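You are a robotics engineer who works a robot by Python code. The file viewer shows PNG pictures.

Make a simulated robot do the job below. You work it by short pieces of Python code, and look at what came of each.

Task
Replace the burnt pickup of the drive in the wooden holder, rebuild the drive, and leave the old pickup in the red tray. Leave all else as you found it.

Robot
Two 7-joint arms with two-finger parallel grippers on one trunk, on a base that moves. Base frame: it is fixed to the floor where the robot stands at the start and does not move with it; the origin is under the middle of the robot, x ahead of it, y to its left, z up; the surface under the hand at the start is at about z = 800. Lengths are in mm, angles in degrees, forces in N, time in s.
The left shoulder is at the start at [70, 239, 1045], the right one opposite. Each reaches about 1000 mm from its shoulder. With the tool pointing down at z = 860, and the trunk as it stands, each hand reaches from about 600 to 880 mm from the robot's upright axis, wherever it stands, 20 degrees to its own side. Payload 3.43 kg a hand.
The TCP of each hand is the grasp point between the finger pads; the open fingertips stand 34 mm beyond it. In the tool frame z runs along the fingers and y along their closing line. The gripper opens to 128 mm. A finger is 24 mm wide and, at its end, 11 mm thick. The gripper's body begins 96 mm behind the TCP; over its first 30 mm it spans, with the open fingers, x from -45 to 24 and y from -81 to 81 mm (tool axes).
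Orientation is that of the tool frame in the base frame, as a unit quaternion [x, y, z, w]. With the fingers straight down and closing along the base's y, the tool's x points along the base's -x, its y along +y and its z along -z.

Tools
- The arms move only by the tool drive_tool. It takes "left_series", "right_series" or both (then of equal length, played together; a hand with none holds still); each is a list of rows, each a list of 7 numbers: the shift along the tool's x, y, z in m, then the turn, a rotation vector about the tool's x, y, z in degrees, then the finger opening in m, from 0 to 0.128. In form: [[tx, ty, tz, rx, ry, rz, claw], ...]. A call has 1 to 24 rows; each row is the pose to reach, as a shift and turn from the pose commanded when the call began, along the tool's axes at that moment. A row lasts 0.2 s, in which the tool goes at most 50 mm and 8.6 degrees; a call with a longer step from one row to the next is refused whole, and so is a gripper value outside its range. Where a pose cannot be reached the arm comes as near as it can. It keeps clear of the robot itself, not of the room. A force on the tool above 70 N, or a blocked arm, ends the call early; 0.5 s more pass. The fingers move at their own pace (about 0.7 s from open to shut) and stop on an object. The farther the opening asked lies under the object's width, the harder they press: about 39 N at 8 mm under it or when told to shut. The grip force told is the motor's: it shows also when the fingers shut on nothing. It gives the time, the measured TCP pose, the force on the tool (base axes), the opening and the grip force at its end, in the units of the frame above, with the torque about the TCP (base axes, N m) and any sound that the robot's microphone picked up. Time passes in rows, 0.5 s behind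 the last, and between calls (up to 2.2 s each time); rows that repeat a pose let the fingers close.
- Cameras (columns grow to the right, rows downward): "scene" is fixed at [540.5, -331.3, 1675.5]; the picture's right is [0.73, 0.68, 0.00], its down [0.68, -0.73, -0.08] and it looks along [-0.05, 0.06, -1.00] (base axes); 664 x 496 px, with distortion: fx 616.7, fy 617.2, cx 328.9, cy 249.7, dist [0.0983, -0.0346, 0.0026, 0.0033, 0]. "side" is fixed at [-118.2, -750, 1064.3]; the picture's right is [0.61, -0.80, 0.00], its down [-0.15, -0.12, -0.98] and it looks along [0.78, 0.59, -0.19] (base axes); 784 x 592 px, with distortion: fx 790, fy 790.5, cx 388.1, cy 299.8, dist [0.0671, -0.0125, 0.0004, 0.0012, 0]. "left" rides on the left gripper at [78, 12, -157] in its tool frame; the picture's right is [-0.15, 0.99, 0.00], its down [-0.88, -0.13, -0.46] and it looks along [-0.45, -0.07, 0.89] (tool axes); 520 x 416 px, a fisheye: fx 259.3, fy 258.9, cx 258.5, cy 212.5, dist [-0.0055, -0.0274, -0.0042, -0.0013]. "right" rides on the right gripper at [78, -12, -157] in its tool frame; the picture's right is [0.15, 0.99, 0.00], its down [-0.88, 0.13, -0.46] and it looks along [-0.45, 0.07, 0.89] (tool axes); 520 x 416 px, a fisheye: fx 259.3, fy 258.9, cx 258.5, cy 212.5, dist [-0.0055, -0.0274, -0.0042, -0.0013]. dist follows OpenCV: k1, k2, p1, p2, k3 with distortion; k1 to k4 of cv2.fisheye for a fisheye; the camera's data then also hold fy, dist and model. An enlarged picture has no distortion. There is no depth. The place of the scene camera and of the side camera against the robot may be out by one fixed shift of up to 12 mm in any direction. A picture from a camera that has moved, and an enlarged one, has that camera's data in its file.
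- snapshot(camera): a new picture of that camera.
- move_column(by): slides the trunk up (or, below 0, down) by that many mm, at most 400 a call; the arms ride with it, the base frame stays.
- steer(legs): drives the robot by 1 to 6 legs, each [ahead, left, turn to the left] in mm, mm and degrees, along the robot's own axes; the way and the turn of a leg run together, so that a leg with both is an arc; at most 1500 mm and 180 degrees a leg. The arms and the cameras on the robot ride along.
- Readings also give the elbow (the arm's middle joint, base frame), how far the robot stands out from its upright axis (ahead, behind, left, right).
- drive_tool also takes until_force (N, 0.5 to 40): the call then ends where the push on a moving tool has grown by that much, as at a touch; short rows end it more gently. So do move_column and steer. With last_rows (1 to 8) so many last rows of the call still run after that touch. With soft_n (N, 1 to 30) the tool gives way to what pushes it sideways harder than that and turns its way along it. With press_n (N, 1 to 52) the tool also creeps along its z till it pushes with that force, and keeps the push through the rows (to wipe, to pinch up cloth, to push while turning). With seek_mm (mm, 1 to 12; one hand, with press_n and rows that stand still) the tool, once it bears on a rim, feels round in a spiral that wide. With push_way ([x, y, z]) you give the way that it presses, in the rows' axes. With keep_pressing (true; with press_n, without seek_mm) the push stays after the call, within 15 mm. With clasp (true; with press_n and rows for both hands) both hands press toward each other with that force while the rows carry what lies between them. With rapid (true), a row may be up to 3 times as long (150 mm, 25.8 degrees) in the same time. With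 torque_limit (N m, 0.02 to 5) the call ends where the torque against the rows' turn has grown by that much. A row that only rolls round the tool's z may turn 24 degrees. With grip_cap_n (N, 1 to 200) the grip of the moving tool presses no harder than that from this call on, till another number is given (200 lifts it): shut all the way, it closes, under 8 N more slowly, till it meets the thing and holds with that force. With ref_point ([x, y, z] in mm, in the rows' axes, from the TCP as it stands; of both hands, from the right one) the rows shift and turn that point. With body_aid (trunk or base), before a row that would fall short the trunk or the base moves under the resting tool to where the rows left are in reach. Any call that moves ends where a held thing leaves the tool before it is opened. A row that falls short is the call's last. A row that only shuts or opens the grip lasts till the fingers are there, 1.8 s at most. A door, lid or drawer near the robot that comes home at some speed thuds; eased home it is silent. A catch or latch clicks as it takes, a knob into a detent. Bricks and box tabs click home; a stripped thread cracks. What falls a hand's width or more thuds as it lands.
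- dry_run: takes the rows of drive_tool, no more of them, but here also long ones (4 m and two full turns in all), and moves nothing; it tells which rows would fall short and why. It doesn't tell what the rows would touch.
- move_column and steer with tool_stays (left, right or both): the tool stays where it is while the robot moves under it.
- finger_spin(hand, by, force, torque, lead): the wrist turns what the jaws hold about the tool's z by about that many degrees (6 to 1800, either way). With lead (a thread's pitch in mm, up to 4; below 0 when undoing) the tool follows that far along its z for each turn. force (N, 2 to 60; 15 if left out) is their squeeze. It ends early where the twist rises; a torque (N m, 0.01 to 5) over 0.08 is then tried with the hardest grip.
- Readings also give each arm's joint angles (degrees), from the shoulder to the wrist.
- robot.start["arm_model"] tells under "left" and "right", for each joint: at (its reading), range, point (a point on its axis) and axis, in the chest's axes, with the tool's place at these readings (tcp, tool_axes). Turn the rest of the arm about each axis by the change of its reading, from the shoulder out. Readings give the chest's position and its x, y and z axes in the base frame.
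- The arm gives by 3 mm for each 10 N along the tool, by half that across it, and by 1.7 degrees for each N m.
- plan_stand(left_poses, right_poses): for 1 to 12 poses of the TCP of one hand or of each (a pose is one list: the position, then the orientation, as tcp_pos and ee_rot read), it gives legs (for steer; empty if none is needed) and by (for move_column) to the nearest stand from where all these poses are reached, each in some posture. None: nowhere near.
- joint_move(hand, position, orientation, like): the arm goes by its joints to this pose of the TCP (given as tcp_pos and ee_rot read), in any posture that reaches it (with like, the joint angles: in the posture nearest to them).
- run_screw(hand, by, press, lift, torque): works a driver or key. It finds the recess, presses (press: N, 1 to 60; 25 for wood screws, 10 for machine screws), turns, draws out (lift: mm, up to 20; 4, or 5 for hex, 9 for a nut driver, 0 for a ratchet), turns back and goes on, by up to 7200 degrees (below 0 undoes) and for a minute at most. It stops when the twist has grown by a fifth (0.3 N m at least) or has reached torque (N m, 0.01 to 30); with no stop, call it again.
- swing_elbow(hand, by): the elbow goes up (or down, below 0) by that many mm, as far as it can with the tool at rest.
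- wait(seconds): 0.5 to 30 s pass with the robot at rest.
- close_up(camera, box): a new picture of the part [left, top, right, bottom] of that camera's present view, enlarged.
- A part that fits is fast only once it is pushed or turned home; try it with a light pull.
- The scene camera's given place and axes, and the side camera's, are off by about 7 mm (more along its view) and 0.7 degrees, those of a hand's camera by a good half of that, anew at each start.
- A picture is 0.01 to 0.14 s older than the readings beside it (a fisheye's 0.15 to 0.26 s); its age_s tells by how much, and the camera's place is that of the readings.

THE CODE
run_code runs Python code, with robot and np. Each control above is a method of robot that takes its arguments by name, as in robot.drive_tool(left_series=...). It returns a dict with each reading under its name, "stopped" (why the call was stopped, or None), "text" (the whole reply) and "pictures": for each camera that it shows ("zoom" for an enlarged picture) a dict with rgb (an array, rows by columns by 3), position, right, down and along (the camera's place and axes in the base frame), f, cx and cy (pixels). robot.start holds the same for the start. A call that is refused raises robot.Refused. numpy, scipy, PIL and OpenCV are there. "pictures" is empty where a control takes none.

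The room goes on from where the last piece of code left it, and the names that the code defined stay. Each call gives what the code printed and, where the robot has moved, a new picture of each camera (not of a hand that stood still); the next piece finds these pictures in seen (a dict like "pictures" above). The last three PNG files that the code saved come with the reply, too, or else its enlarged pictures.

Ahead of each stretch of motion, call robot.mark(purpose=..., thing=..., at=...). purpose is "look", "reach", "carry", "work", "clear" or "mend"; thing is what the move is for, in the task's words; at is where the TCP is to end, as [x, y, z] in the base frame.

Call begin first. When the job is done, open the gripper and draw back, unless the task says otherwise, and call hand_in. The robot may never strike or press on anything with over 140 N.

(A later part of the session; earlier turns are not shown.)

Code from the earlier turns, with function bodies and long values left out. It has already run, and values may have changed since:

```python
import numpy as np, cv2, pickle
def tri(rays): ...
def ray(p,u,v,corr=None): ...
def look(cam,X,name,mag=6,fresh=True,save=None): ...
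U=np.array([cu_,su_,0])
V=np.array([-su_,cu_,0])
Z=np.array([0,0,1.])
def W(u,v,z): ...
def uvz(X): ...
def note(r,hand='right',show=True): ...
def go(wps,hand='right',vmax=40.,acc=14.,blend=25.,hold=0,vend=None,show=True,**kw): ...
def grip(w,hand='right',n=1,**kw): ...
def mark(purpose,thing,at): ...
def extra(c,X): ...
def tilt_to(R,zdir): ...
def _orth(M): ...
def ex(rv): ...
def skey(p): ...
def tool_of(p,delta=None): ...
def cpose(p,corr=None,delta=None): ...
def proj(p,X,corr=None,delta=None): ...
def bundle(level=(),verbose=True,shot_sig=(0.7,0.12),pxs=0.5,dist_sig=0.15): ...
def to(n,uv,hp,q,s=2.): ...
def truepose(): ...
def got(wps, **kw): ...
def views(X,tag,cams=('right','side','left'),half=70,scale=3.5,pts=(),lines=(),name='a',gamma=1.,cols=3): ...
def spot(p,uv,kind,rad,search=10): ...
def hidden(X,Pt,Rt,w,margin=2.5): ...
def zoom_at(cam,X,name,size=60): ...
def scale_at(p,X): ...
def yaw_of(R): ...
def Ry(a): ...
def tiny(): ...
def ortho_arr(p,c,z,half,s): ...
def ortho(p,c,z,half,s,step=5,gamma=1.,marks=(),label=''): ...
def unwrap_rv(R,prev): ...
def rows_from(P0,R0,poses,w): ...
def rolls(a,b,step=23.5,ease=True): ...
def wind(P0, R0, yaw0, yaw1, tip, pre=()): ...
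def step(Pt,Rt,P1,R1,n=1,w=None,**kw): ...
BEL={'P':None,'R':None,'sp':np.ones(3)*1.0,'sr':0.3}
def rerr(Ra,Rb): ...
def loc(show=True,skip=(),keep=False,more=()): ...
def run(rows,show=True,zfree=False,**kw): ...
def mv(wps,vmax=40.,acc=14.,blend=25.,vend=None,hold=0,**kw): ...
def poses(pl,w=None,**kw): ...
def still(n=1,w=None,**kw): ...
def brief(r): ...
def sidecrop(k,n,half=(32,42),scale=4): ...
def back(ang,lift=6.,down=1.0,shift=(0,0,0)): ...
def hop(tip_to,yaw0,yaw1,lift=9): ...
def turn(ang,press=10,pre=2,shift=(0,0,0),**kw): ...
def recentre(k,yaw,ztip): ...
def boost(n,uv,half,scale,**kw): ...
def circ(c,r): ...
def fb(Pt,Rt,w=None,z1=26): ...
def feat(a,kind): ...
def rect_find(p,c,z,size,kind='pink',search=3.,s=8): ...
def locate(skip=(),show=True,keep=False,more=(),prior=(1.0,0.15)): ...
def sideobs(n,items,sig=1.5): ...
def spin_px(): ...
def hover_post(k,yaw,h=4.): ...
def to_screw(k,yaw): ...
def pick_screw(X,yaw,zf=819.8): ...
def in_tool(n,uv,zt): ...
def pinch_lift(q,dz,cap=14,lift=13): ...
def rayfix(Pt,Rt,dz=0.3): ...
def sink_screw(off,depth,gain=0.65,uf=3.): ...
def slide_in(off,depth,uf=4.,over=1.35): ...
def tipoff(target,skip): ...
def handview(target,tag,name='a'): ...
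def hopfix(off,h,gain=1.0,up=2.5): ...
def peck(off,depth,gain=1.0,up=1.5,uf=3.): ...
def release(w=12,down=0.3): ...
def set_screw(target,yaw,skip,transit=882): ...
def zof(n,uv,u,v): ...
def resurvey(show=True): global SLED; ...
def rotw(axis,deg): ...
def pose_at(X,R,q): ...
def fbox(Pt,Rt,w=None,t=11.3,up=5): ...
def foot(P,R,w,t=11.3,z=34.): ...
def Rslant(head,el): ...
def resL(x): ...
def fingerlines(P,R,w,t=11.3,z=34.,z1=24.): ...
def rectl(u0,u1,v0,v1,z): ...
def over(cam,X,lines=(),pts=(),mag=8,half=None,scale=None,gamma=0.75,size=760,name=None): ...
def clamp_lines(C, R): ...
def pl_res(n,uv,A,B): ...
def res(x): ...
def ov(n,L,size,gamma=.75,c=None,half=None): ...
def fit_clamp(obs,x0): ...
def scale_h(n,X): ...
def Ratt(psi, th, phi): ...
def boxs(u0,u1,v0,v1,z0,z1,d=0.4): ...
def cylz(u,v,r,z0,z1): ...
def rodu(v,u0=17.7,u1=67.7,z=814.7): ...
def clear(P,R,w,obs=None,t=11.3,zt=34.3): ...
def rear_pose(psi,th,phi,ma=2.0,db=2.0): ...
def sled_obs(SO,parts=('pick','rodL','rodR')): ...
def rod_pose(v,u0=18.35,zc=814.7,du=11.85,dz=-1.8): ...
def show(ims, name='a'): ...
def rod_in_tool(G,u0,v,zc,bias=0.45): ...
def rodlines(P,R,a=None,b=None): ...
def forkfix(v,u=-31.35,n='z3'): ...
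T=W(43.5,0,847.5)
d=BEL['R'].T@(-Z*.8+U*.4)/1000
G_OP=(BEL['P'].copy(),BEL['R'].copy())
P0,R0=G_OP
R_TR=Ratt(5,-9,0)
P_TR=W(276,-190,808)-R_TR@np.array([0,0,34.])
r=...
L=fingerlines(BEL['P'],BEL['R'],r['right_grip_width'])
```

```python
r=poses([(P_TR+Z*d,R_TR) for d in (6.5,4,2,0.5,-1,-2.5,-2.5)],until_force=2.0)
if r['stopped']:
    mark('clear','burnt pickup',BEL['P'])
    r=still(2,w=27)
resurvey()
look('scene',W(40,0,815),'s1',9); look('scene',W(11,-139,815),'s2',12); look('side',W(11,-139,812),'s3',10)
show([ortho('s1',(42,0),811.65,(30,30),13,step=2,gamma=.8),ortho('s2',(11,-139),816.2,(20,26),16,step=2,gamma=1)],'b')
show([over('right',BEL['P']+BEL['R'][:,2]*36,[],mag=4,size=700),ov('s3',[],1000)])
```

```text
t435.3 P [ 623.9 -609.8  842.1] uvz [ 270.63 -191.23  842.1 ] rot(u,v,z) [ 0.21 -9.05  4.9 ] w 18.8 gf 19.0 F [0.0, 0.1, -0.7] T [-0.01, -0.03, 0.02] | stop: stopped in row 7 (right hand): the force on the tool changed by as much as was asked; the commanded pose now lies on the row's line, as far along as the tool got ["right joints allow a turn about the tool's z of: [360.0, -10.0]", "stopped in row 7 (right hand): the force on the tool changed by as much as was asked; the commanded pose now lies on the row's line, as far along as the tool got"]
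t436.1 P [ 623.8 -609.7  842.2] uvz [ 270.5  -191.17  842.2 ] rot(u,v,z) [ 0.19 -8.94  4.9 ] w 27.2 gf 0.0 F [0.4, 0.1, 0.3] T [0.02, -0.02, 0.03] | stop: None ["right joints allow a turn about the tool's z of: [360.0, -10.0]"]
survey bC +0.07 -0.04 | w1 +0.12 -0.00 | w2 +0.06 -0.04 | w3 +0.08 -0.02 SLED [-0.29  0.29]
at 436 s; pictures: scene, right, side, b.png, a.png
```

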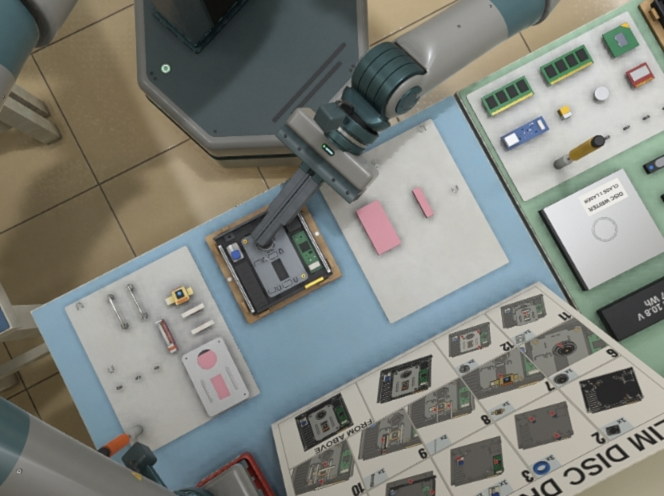

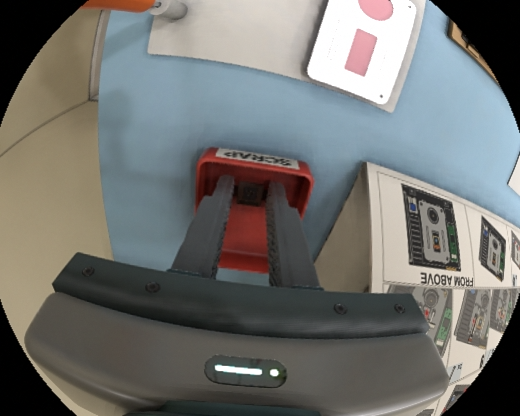

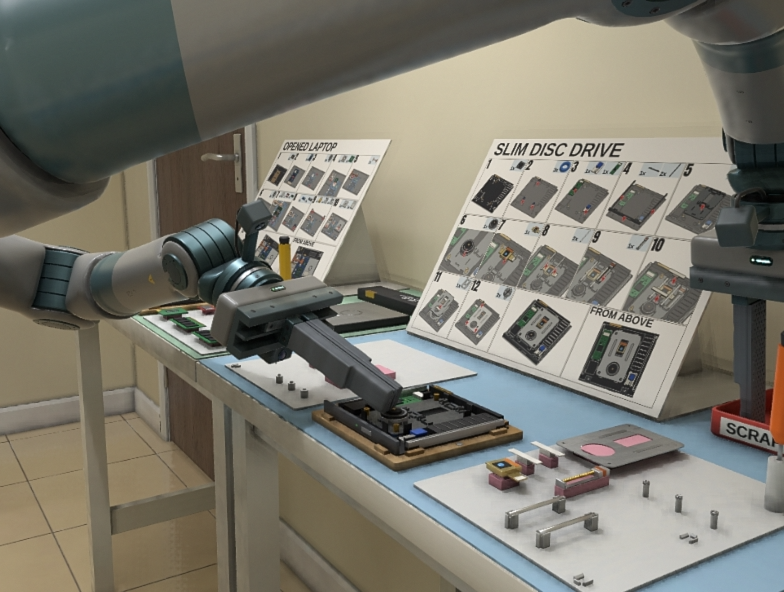

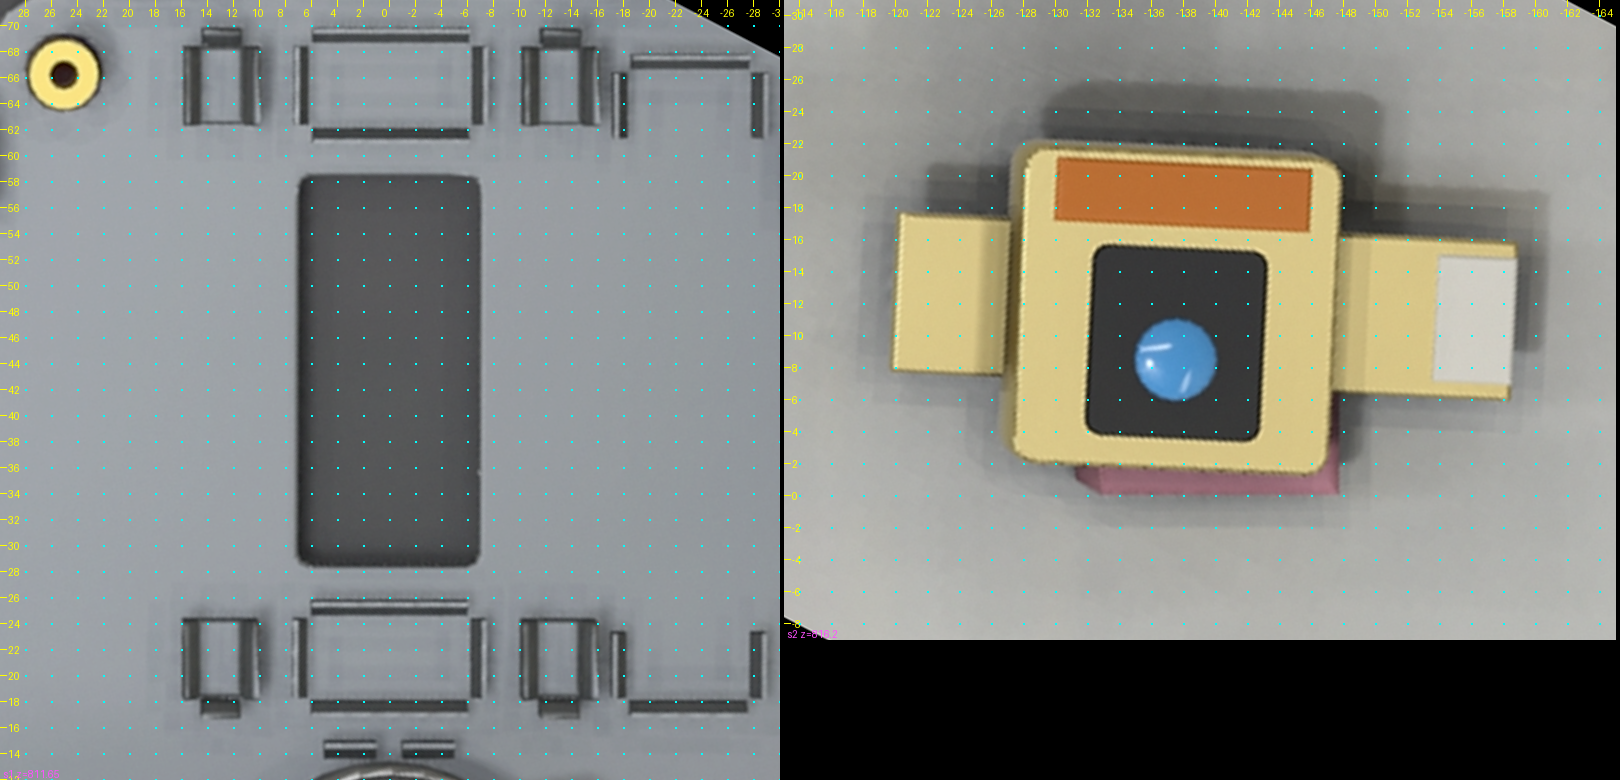

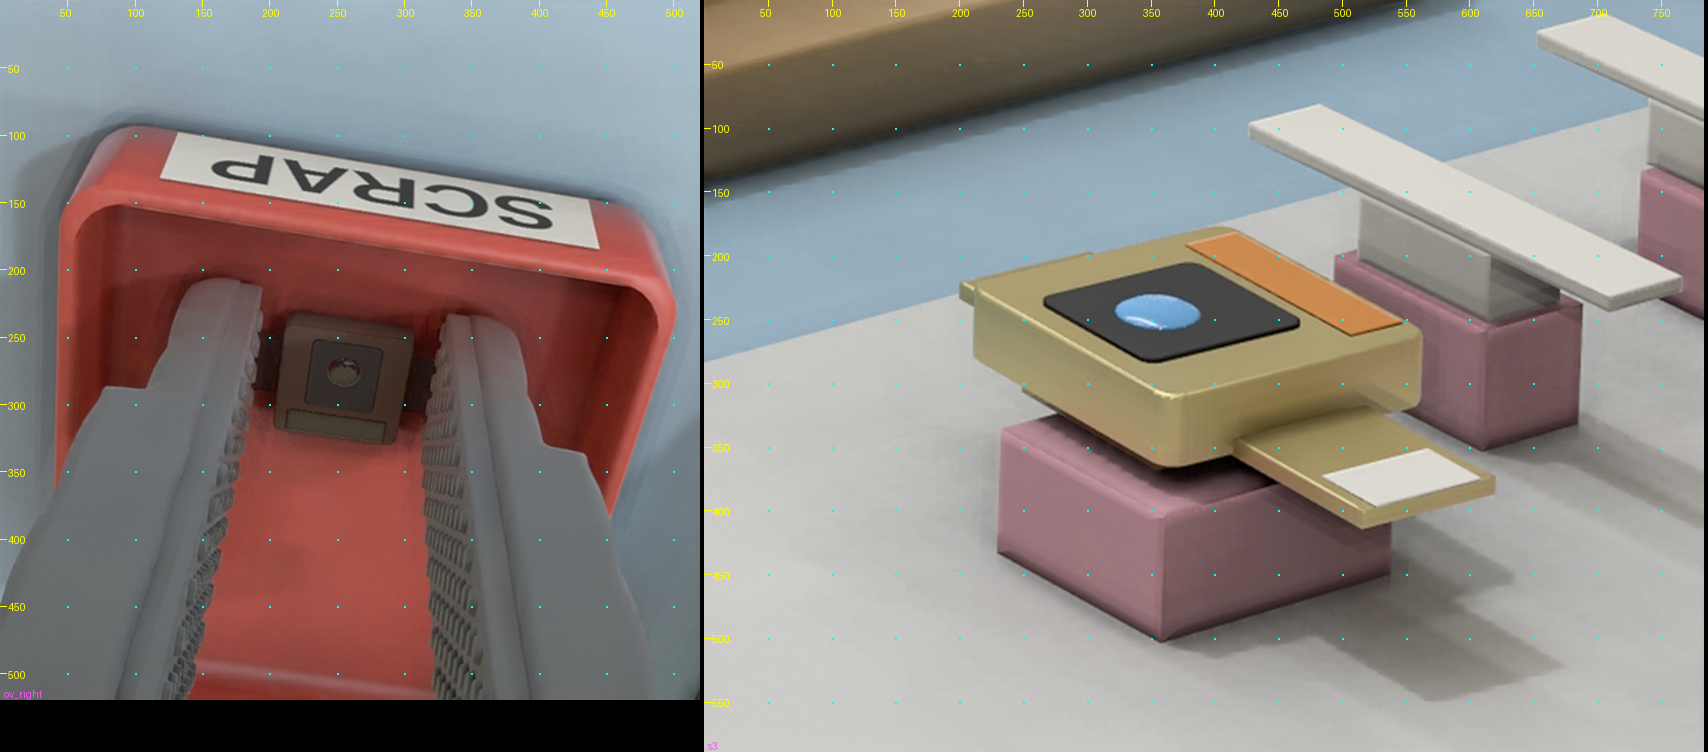

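```python
for (u,v),q in [((16.5,-145.8),(507,262)),((20.4,-146.0),(548,252)),((21.1,-130.1),(418,182)),((17.2,-129.9),(377,191))]:
    X,e=tri([ray('s2',*proj('s2',W(u,v,816.2))),ray('s3',*q)]); print(uvz(X),np.round(e,2))
for (u,v),q in [((7.0,-158.4),(528,396)),((14.9,-158.8),(607,375))]:
    X,e=tri([ray('s2',*proj('s2',W(u,v,816.2))),ray('s3',*q)]); print('pad',uvz(X),np.round(e,2))
tiny()
```

```text
[  16.46 -145.82  816.03] [0.03 0.03]
[  20.38 -146.04  816.03] [0. 0.]
[  21.1  -130.16  816.  ] [0.02 0.02]
[  17.17 -129.92  816.04] [0.02 0.02]
pad [   6.62 -159.28  812.5 ] [0.02 0.02]
pad [  14.43 -159.59  812.44] [0.15 0.15]
at 436 s; pictures: t.png
```

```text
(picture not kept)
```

```python
BEL['P']=BEL['P'].copy(); BEL['P'][2]=842.0
R_NP=Ry(-2.4); T=W(11.65,-137.65,847.1)
mark('reach','new pickup',T)
r=mv([(BEL['P']+Z*45-U*4,R_TR,27),(T+Z*32+U*25-V*5,R_NP,27),(T+Z*7,R_NP,27)],blend=[22,20],hold=3)
loc(show=2)
def picklines(C,yaw):
    e1=np.cos(np.radians(yaw))*U+np.sin(np.radians(yaw))*V; e2=np.cross(Z,e1); f=lambda a,b,c:C+a*e1+b*e2+c*Z
    return [[f(-10,-10,0),f(10,-10,0),f(10,10,0),f(-10,10,0),f(-10,-10,0)],[f(-5,-10,-3.45),f(-5,-22,-3.45),f(5,-22,-3.45),f(5,-10,-3.45)],[f(-5,10,-3.45),f(-5,17,-3.45),f(5,17,-3.45),f(5,10,-3.45)]]
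L=fingerlines(BEL['P'],BEL['R'],r['right_grip_width'])+picklines(W(11.65,-137.65,815.85),-2.4)
show([over('side',W(11,-138,820),L,mag=8,size=900),over('right',W(11,-138,817),L,mag=6,size=700)])
show([over('scene',W(276,-190,805),[],mag=5,size=500)],'b')
```

```text
t439.0 P [ 400.6 -470.1  852.5] uvz [  12.9  -136.91  852.5 ] rot(u,v,z) [-0.21 -0.15 -2.71] w 27.2 gf 0.1 F [0.0, 0.2, -0.2] T [0.0, 0.0, 0.03] | stop: None ["right joints allow a turn about the tool's z of: [310.0, -50.0]"]
rejected w1 0.0
  located [  12.91 -136.32  853.34] lean(u,v) [ 0.04 -0.35] yaw -2.63 delta [-0.01  1.45  0.58  0.1  -0.08 -0.02] pinR:0.03 w2:0.30 w3:0.29 bC:0.12 f5:0.34 con:0.09
  vs belief [ 1.26  1.33 -0.76] [-0.35 -0.04 -0.23]
at 439 s; pictures: scene, right, side, a.png, b.png
```

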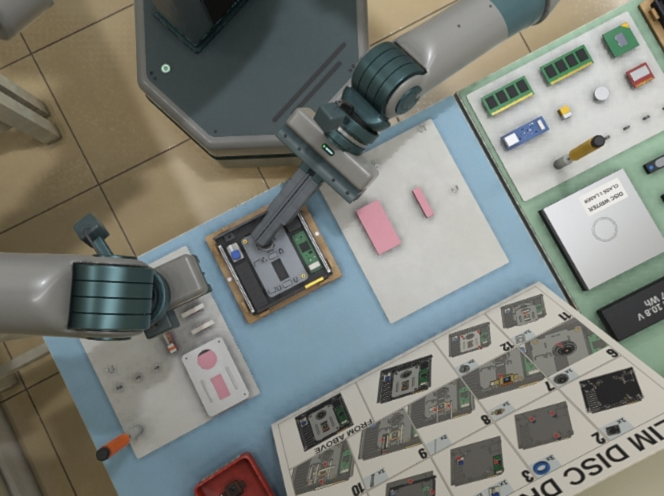

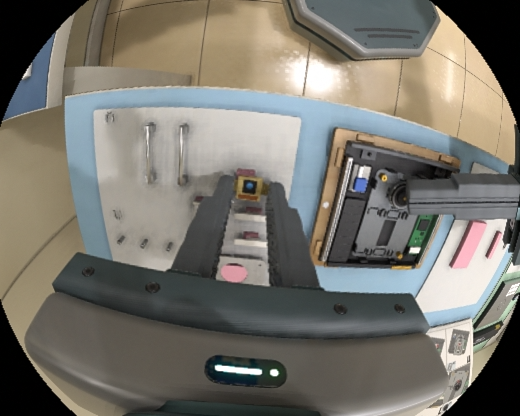

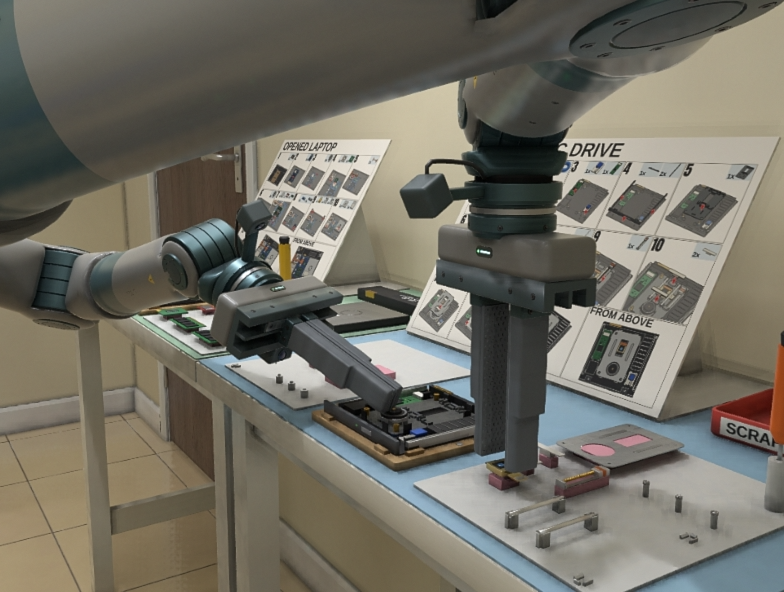

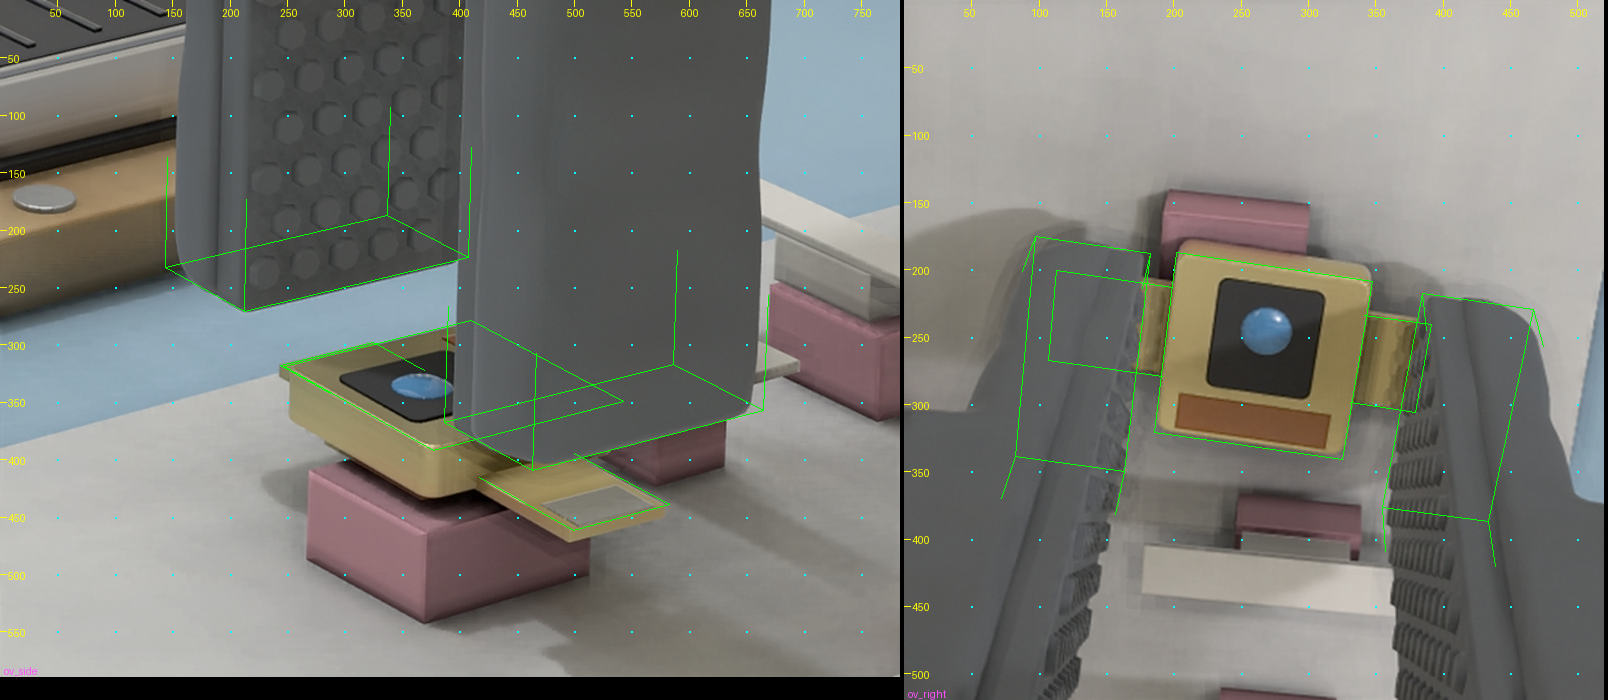

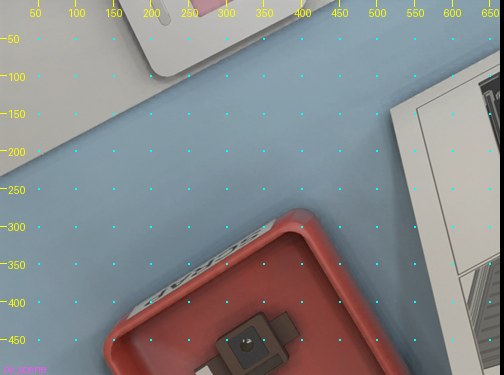

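```python
BEL['P']=BEL['P']-U*.3-V*.3+Z*.15
T=W(11.65,-137.65,847.3)
r=poses([(T+Z*d,R_NP) for d in (5.0,3.4,2.0,0.9,0.2,0,0,0)],until_force=2.0)
loc(); print(r.get('right_mean force'))
L=fingerlines(BEL['P'],BEL['R'],r['right_grip_width'])+picklines(W(11.65,-137.65,815.85),-2.4)
show([over('side',W(11,-138,816),L,mag=8,size=900),over('right',W(11,-138,816),L,mag=6,size=700)])
```

```text
t440.8 P [ 398.1 -470.6  848.1] uvz [  10.72 -138.24  848.1 ] rot(u,v,z) [ 0.31 -0.41 -2.13] w 27.2 gf 0.1 F [0.0, 0.1, 1.3] T [0.07, -0.03, -0.03] | stop: None ["right joints allow a turn about the tool's z of: [320.0, -50.0]"]
  located [  11.58 -137.79  847.39] lean(u,v) [0.12 0.09] yaw -2.16 delta [-1.04  1.35 -1.38  0.14 -0.    0.08] pinR:0.06 w2:0.26 w3:0.26 bC:0.14 f5:0.29 con:0.12
  vs belief [-0.07 -0.14  0.09] [ 0.09 -0.12  0.24]
[0.31, 0.38, 0.28]
at 441 s; pictures: scene, right, side, a.png
```

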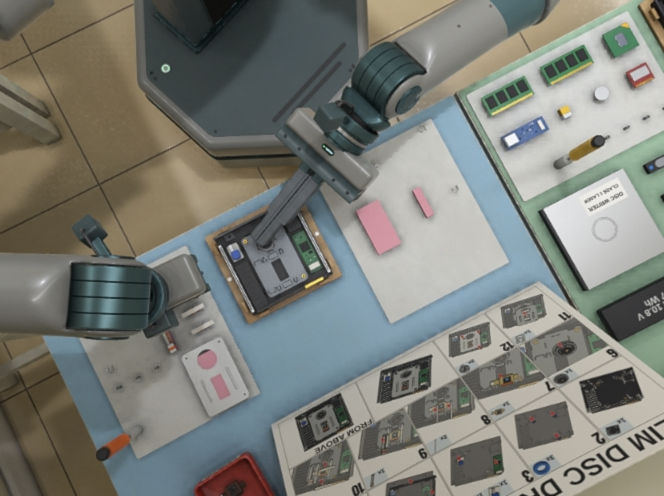

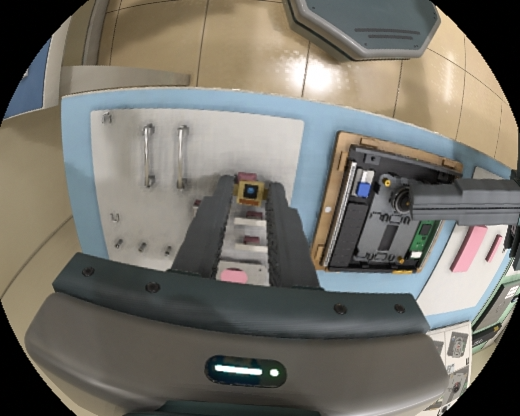

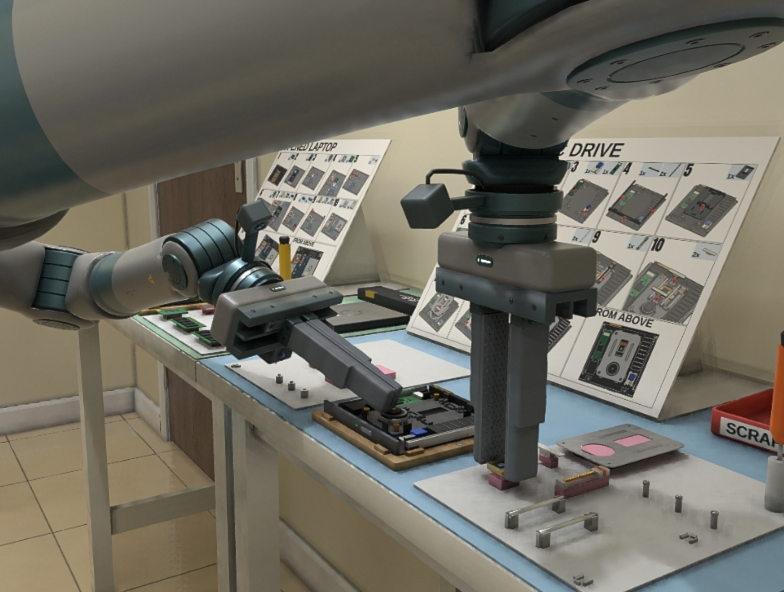

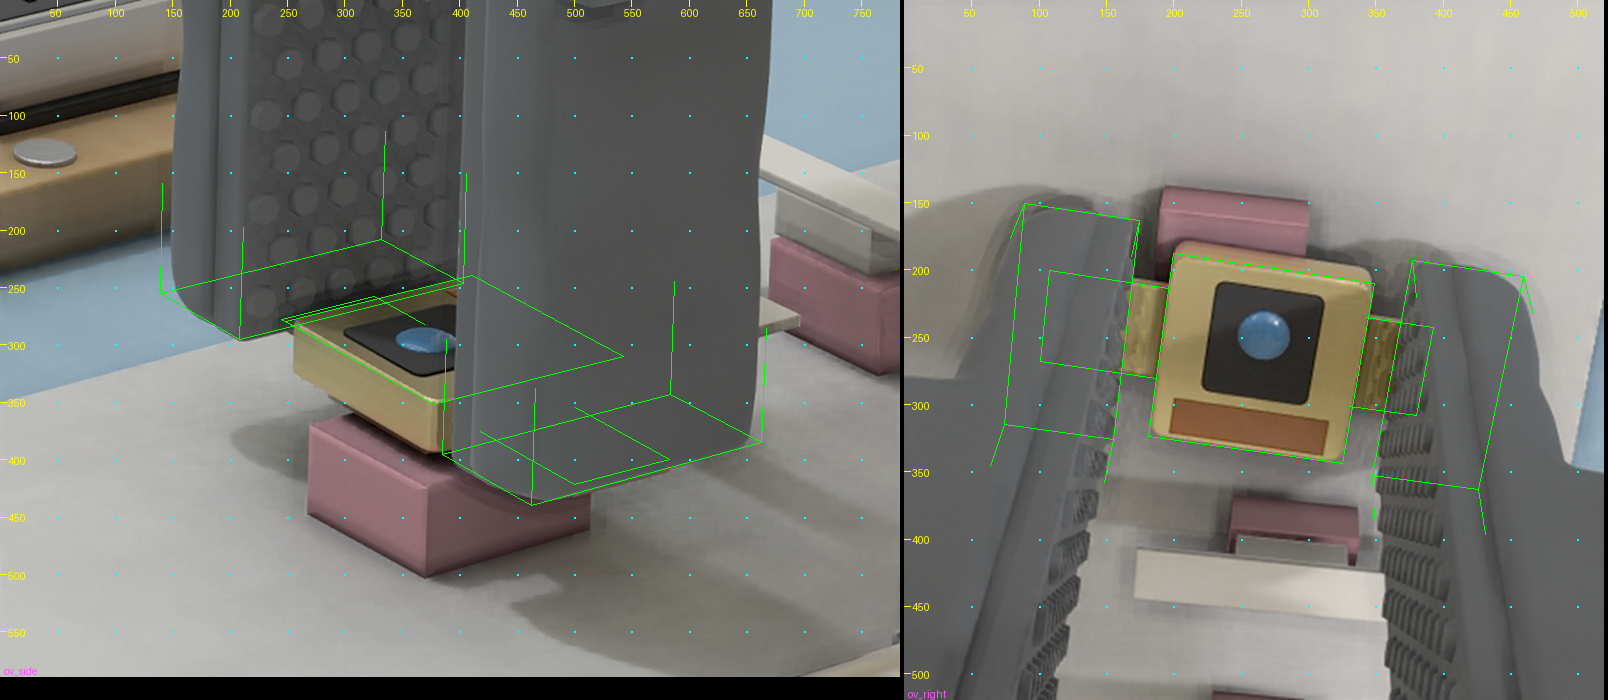

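```python
mark('reach','new pickup',BEL['P'])
r=run([[0,0,0,0,0,0,0.022]]+[[0,0,0,0,0,0,0.015]]*2,grip_cap_n=20)
G_NP=(BEL['P'].copy(),BEL['R'].copy())
NPT=G_NP[1].T@(W(11.65,-137.7,815.85)-G_NP[0]+Z*.1); print(NPT)
assert 18<r['right_grip_width']<21
T=W(43.47,0,816.15)-Ry(0)@NPT
mark('carry','new pickup',T)
r=mv([(BEL['P']+Z*25,R_NP,None),(T+Z*24-V*16+U*2,Ry(0),None),(T+Z*6,Ry(0),None)],blend=[14,13],hold=3)
loc(show=2); C=BEL['P']+BEL['R']@NPT; print(uvz(C),r['left_ft_force'])
L=fingerlines(BEL['P'],BEL['R'],r['right_grip_width'])+picklines(C,yaw_of(BEL['R']))+[rectl(28.4,58.55,-7,7,811.65)]
show([over('side',W(43,0,818),L,mag=10,size=900),over('right',W(43,0,817),L,mag=7,size=800,name='z2')])
```

```text
t442.0 P [ 398.5 -470.8  848.4] uvz [  11.16 -138.29  848.4 ] rot(u,v,z) [ 0.31 -0.41 -2.13] w 19.0 gf 17.6 F [1.7, -0.3, 2.0] T [0.03, -0.01, -0.01] | stop: None ["right joints allow a turn about the tool's z of: [320.0, -50.0]"]
[ 0.    0.03 31.44]
t444.1 P [ 475.1 -352.5  851.5] uvz [ 42.37  -0.86 851.5 ] rot(u,v,z) [0.   0.   0.09] w 19.0 gf 18.0 F [-0.3, 0.0, 0.1] T [0.04, 0.0, 0.02] | stop: None ["right joints allow a turn about the tool's z of: [290.0, -60.0]"]
  located [ 42.69  -1.32 852.49] lean(u,v) [-0.05  0.05] yaw -0.02 delta [ 0.56 -0.11 -1.88  0.26 -0.14  0.02] pinR:0.09 w1:0.24 w3:0.18 f5:0.16
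  vs belief [-0.78 -1.28 -1.11] [ 0.05  0.05 -0.02]
[ 42.67  -1.26 821.04] [0.3, -0.3, 18.3]
at 444 s; pictures: scene, right, side, a.png
```

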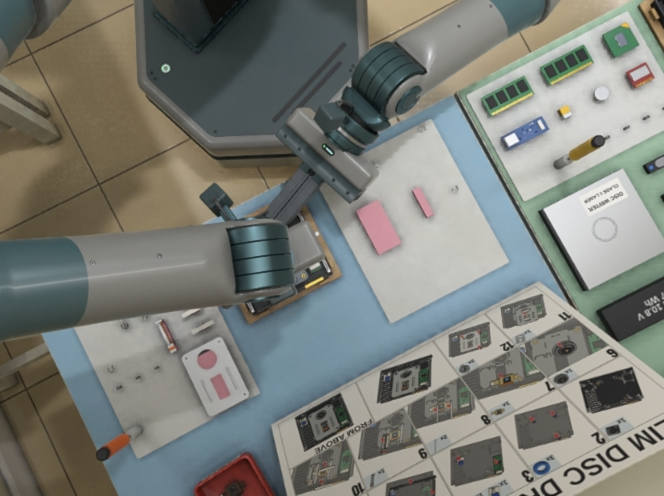

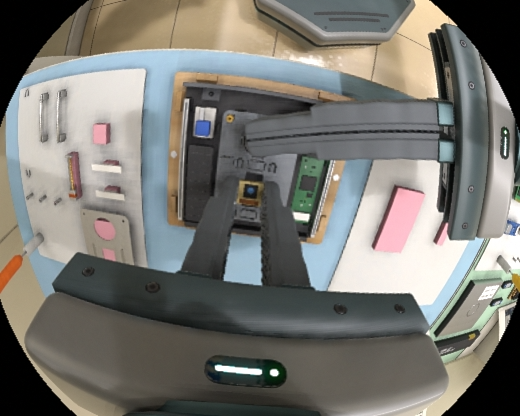

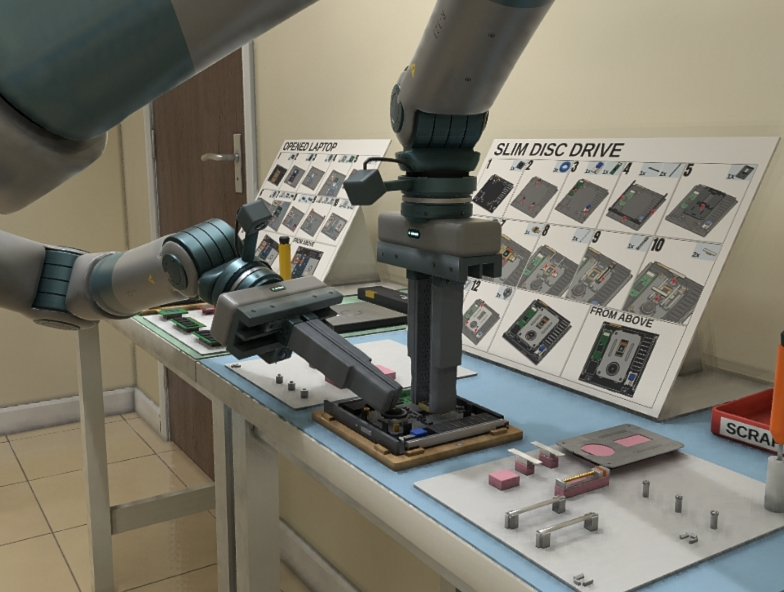

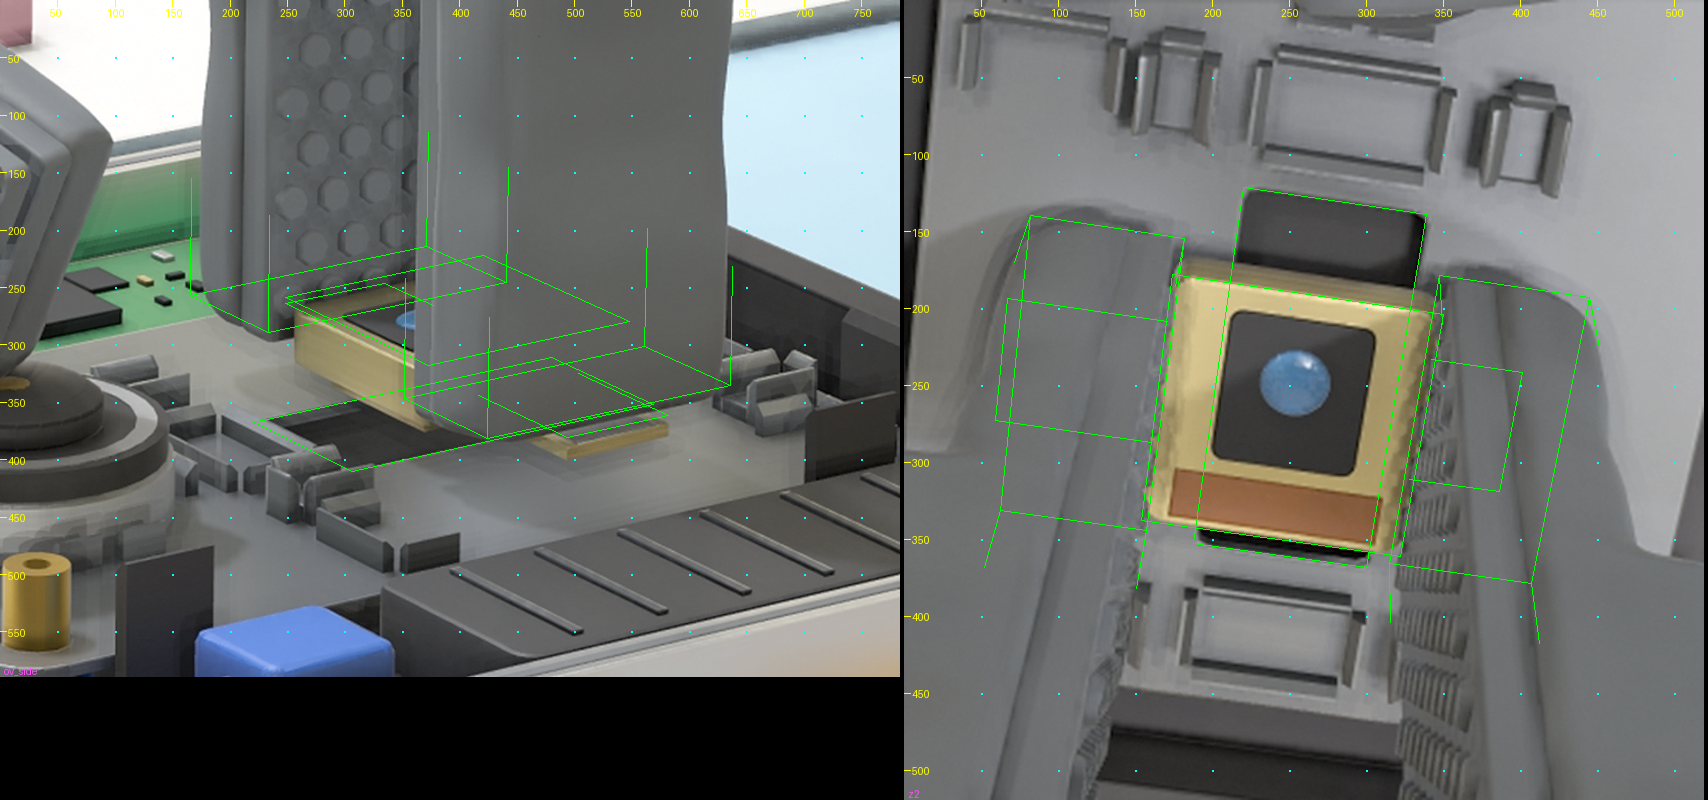

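```python
BEL['P']=BEL['P']-Z*.8+U*.15+V*.3
r=poses([(T+Z*d,Ry(0)) for d in (3.8,3.0,2.8,2.8,2.8)],until_force=2.0)
BEL['sp']=np.array([.6,.6,.5])
loc(); C=BEL['P']+BEL['R']@NPT; print(uvz(C),r.get('right_mean force'))
L=picklines(C,yaw_of(BEL['R']))+[rectl(28.4,58.55,-7,7,811.65)]
show([over('side',W(43,0,816),L,mag=12,size=900),over('right',W(43,0,817),L,mag=8,size=800,name='z2')])
```

```text
t445.3 P [ 477.1 -351.9  851.6] uvz [ 44.04   0.39 851.6 ] rot(u,v,z) [0.   0.   0.09] w 19.0 gf 18.1 F [0.0, 0.0, -0.2] T [-0.02, -0.01, 0.01] | stop: None ["right joints allow a turn about the tool's z of: [290.0, -60.0]"]
  located [ 44.29  -0.03 851.76] lean(u,v) [-0.02  0.03] yaw -0.01 delta [ 0.9   0.42 -0.51  0.1  -0.12  0.05] pinR:0.09 w1:0.29 w3:0.24 f5:0.14
  vs belief [0.82 0.01 1.36] [ 0.03  0.02 -0.01]
[ 44.28   0.03 820.31] [-0.3, -0.13, -0.13]
at 445 s; pictures: scene, side, a.png
```

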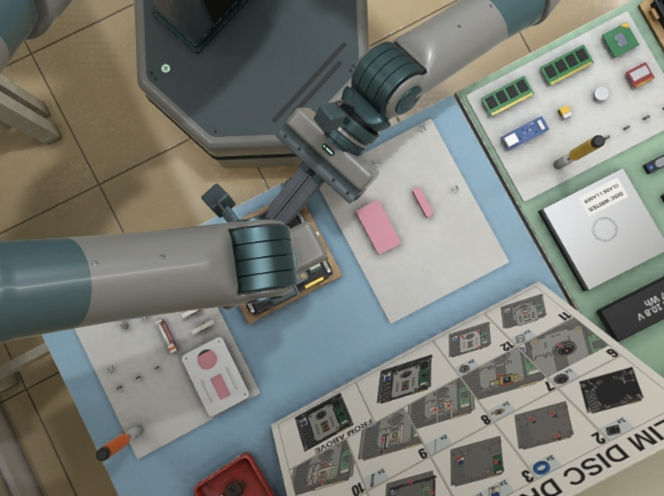

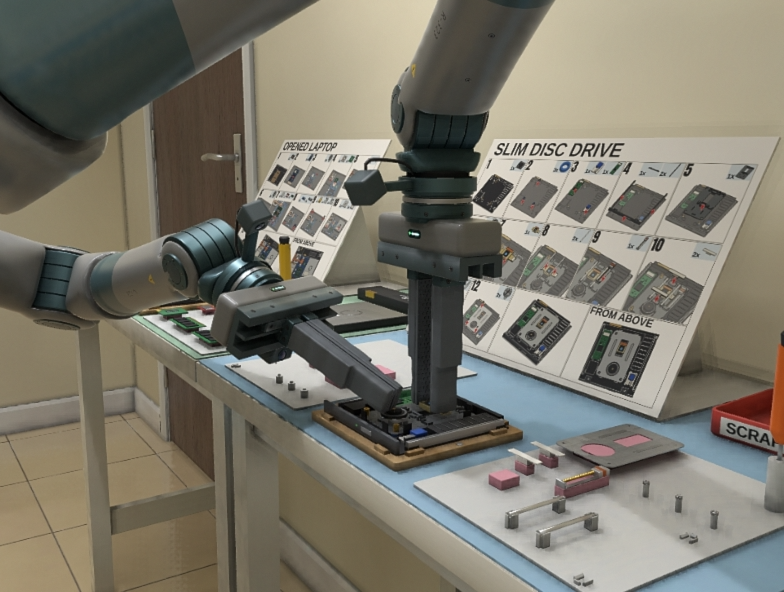

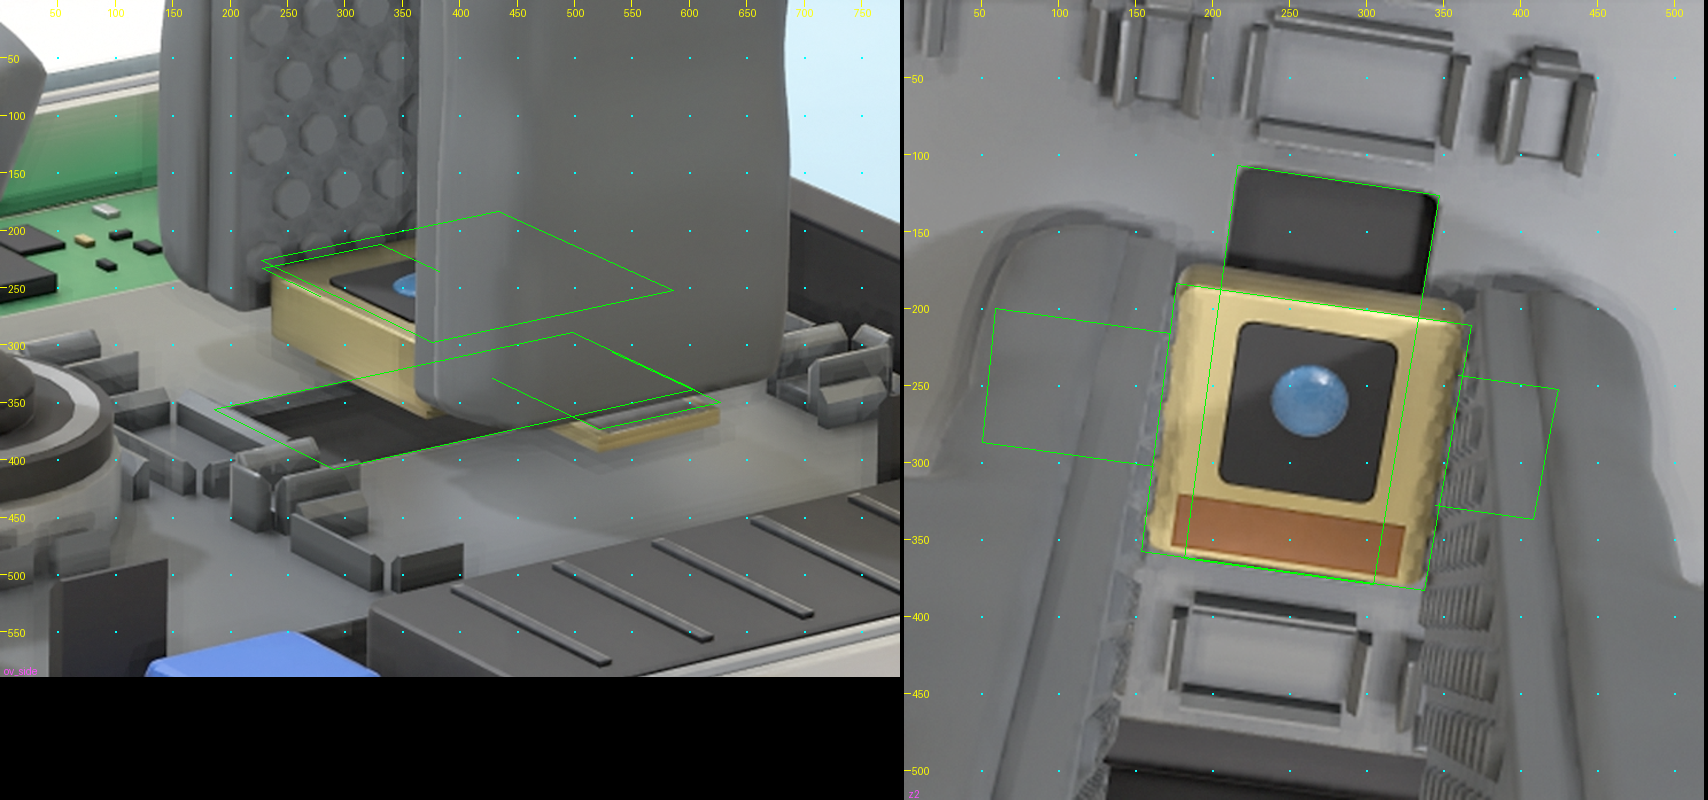

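```python
BEL['P']=BEL['P']-Z*.55-U*.15
r=poses([(T+Z*d,Ry(0)) for d in (2.8,1.9,1.0,0.2,-0.5,-1.0,-1.0,-1.0)],until_force=3.0)
BEL['sp']=np.array([.6,.6,.8])
loc(); C=BEL['P']+BEL['R']@NPT; print(uvz(C),r.get('right_mean force'))
L=picklines(W(43.47,0,816.15),0)
show([over('side',W(43,0,815),L,mag=12,size=900),over('right',W(43,0,816),L,mag=8,size=800,name='z2')])
```

```text
t447.1 P [ 476.2 -352.9  848.6] uvz [ 43.54  -0.85 848.6 ] rot(u,v,z) [0.   0.   0.09] w 19.0 gf 17.5 F [0.3, -0.6, 1.6] T [-0.02, -0.02, -0.01] | stop: None ["right joints allow a turn about the tool's z of: [290.0, -60.0]"]
  located [ 43.67   0.41 848.14] lean(u,v) [-0.02  0.03] yaw -0.03 delta [ 0.33  0.04  0.24  0.06 -0.15  0.03] pinR:0.09 w1:0.28 w3:0.20 f5:0.13
  vs belief [0.19 0.45 1.55] [ 0.03  0.02 -0.03]
[ 43.65   0.46 816.7 ] [0.45, -0.09, 0.86]
at 447 s; pictures: scene, right, side, a.png
```

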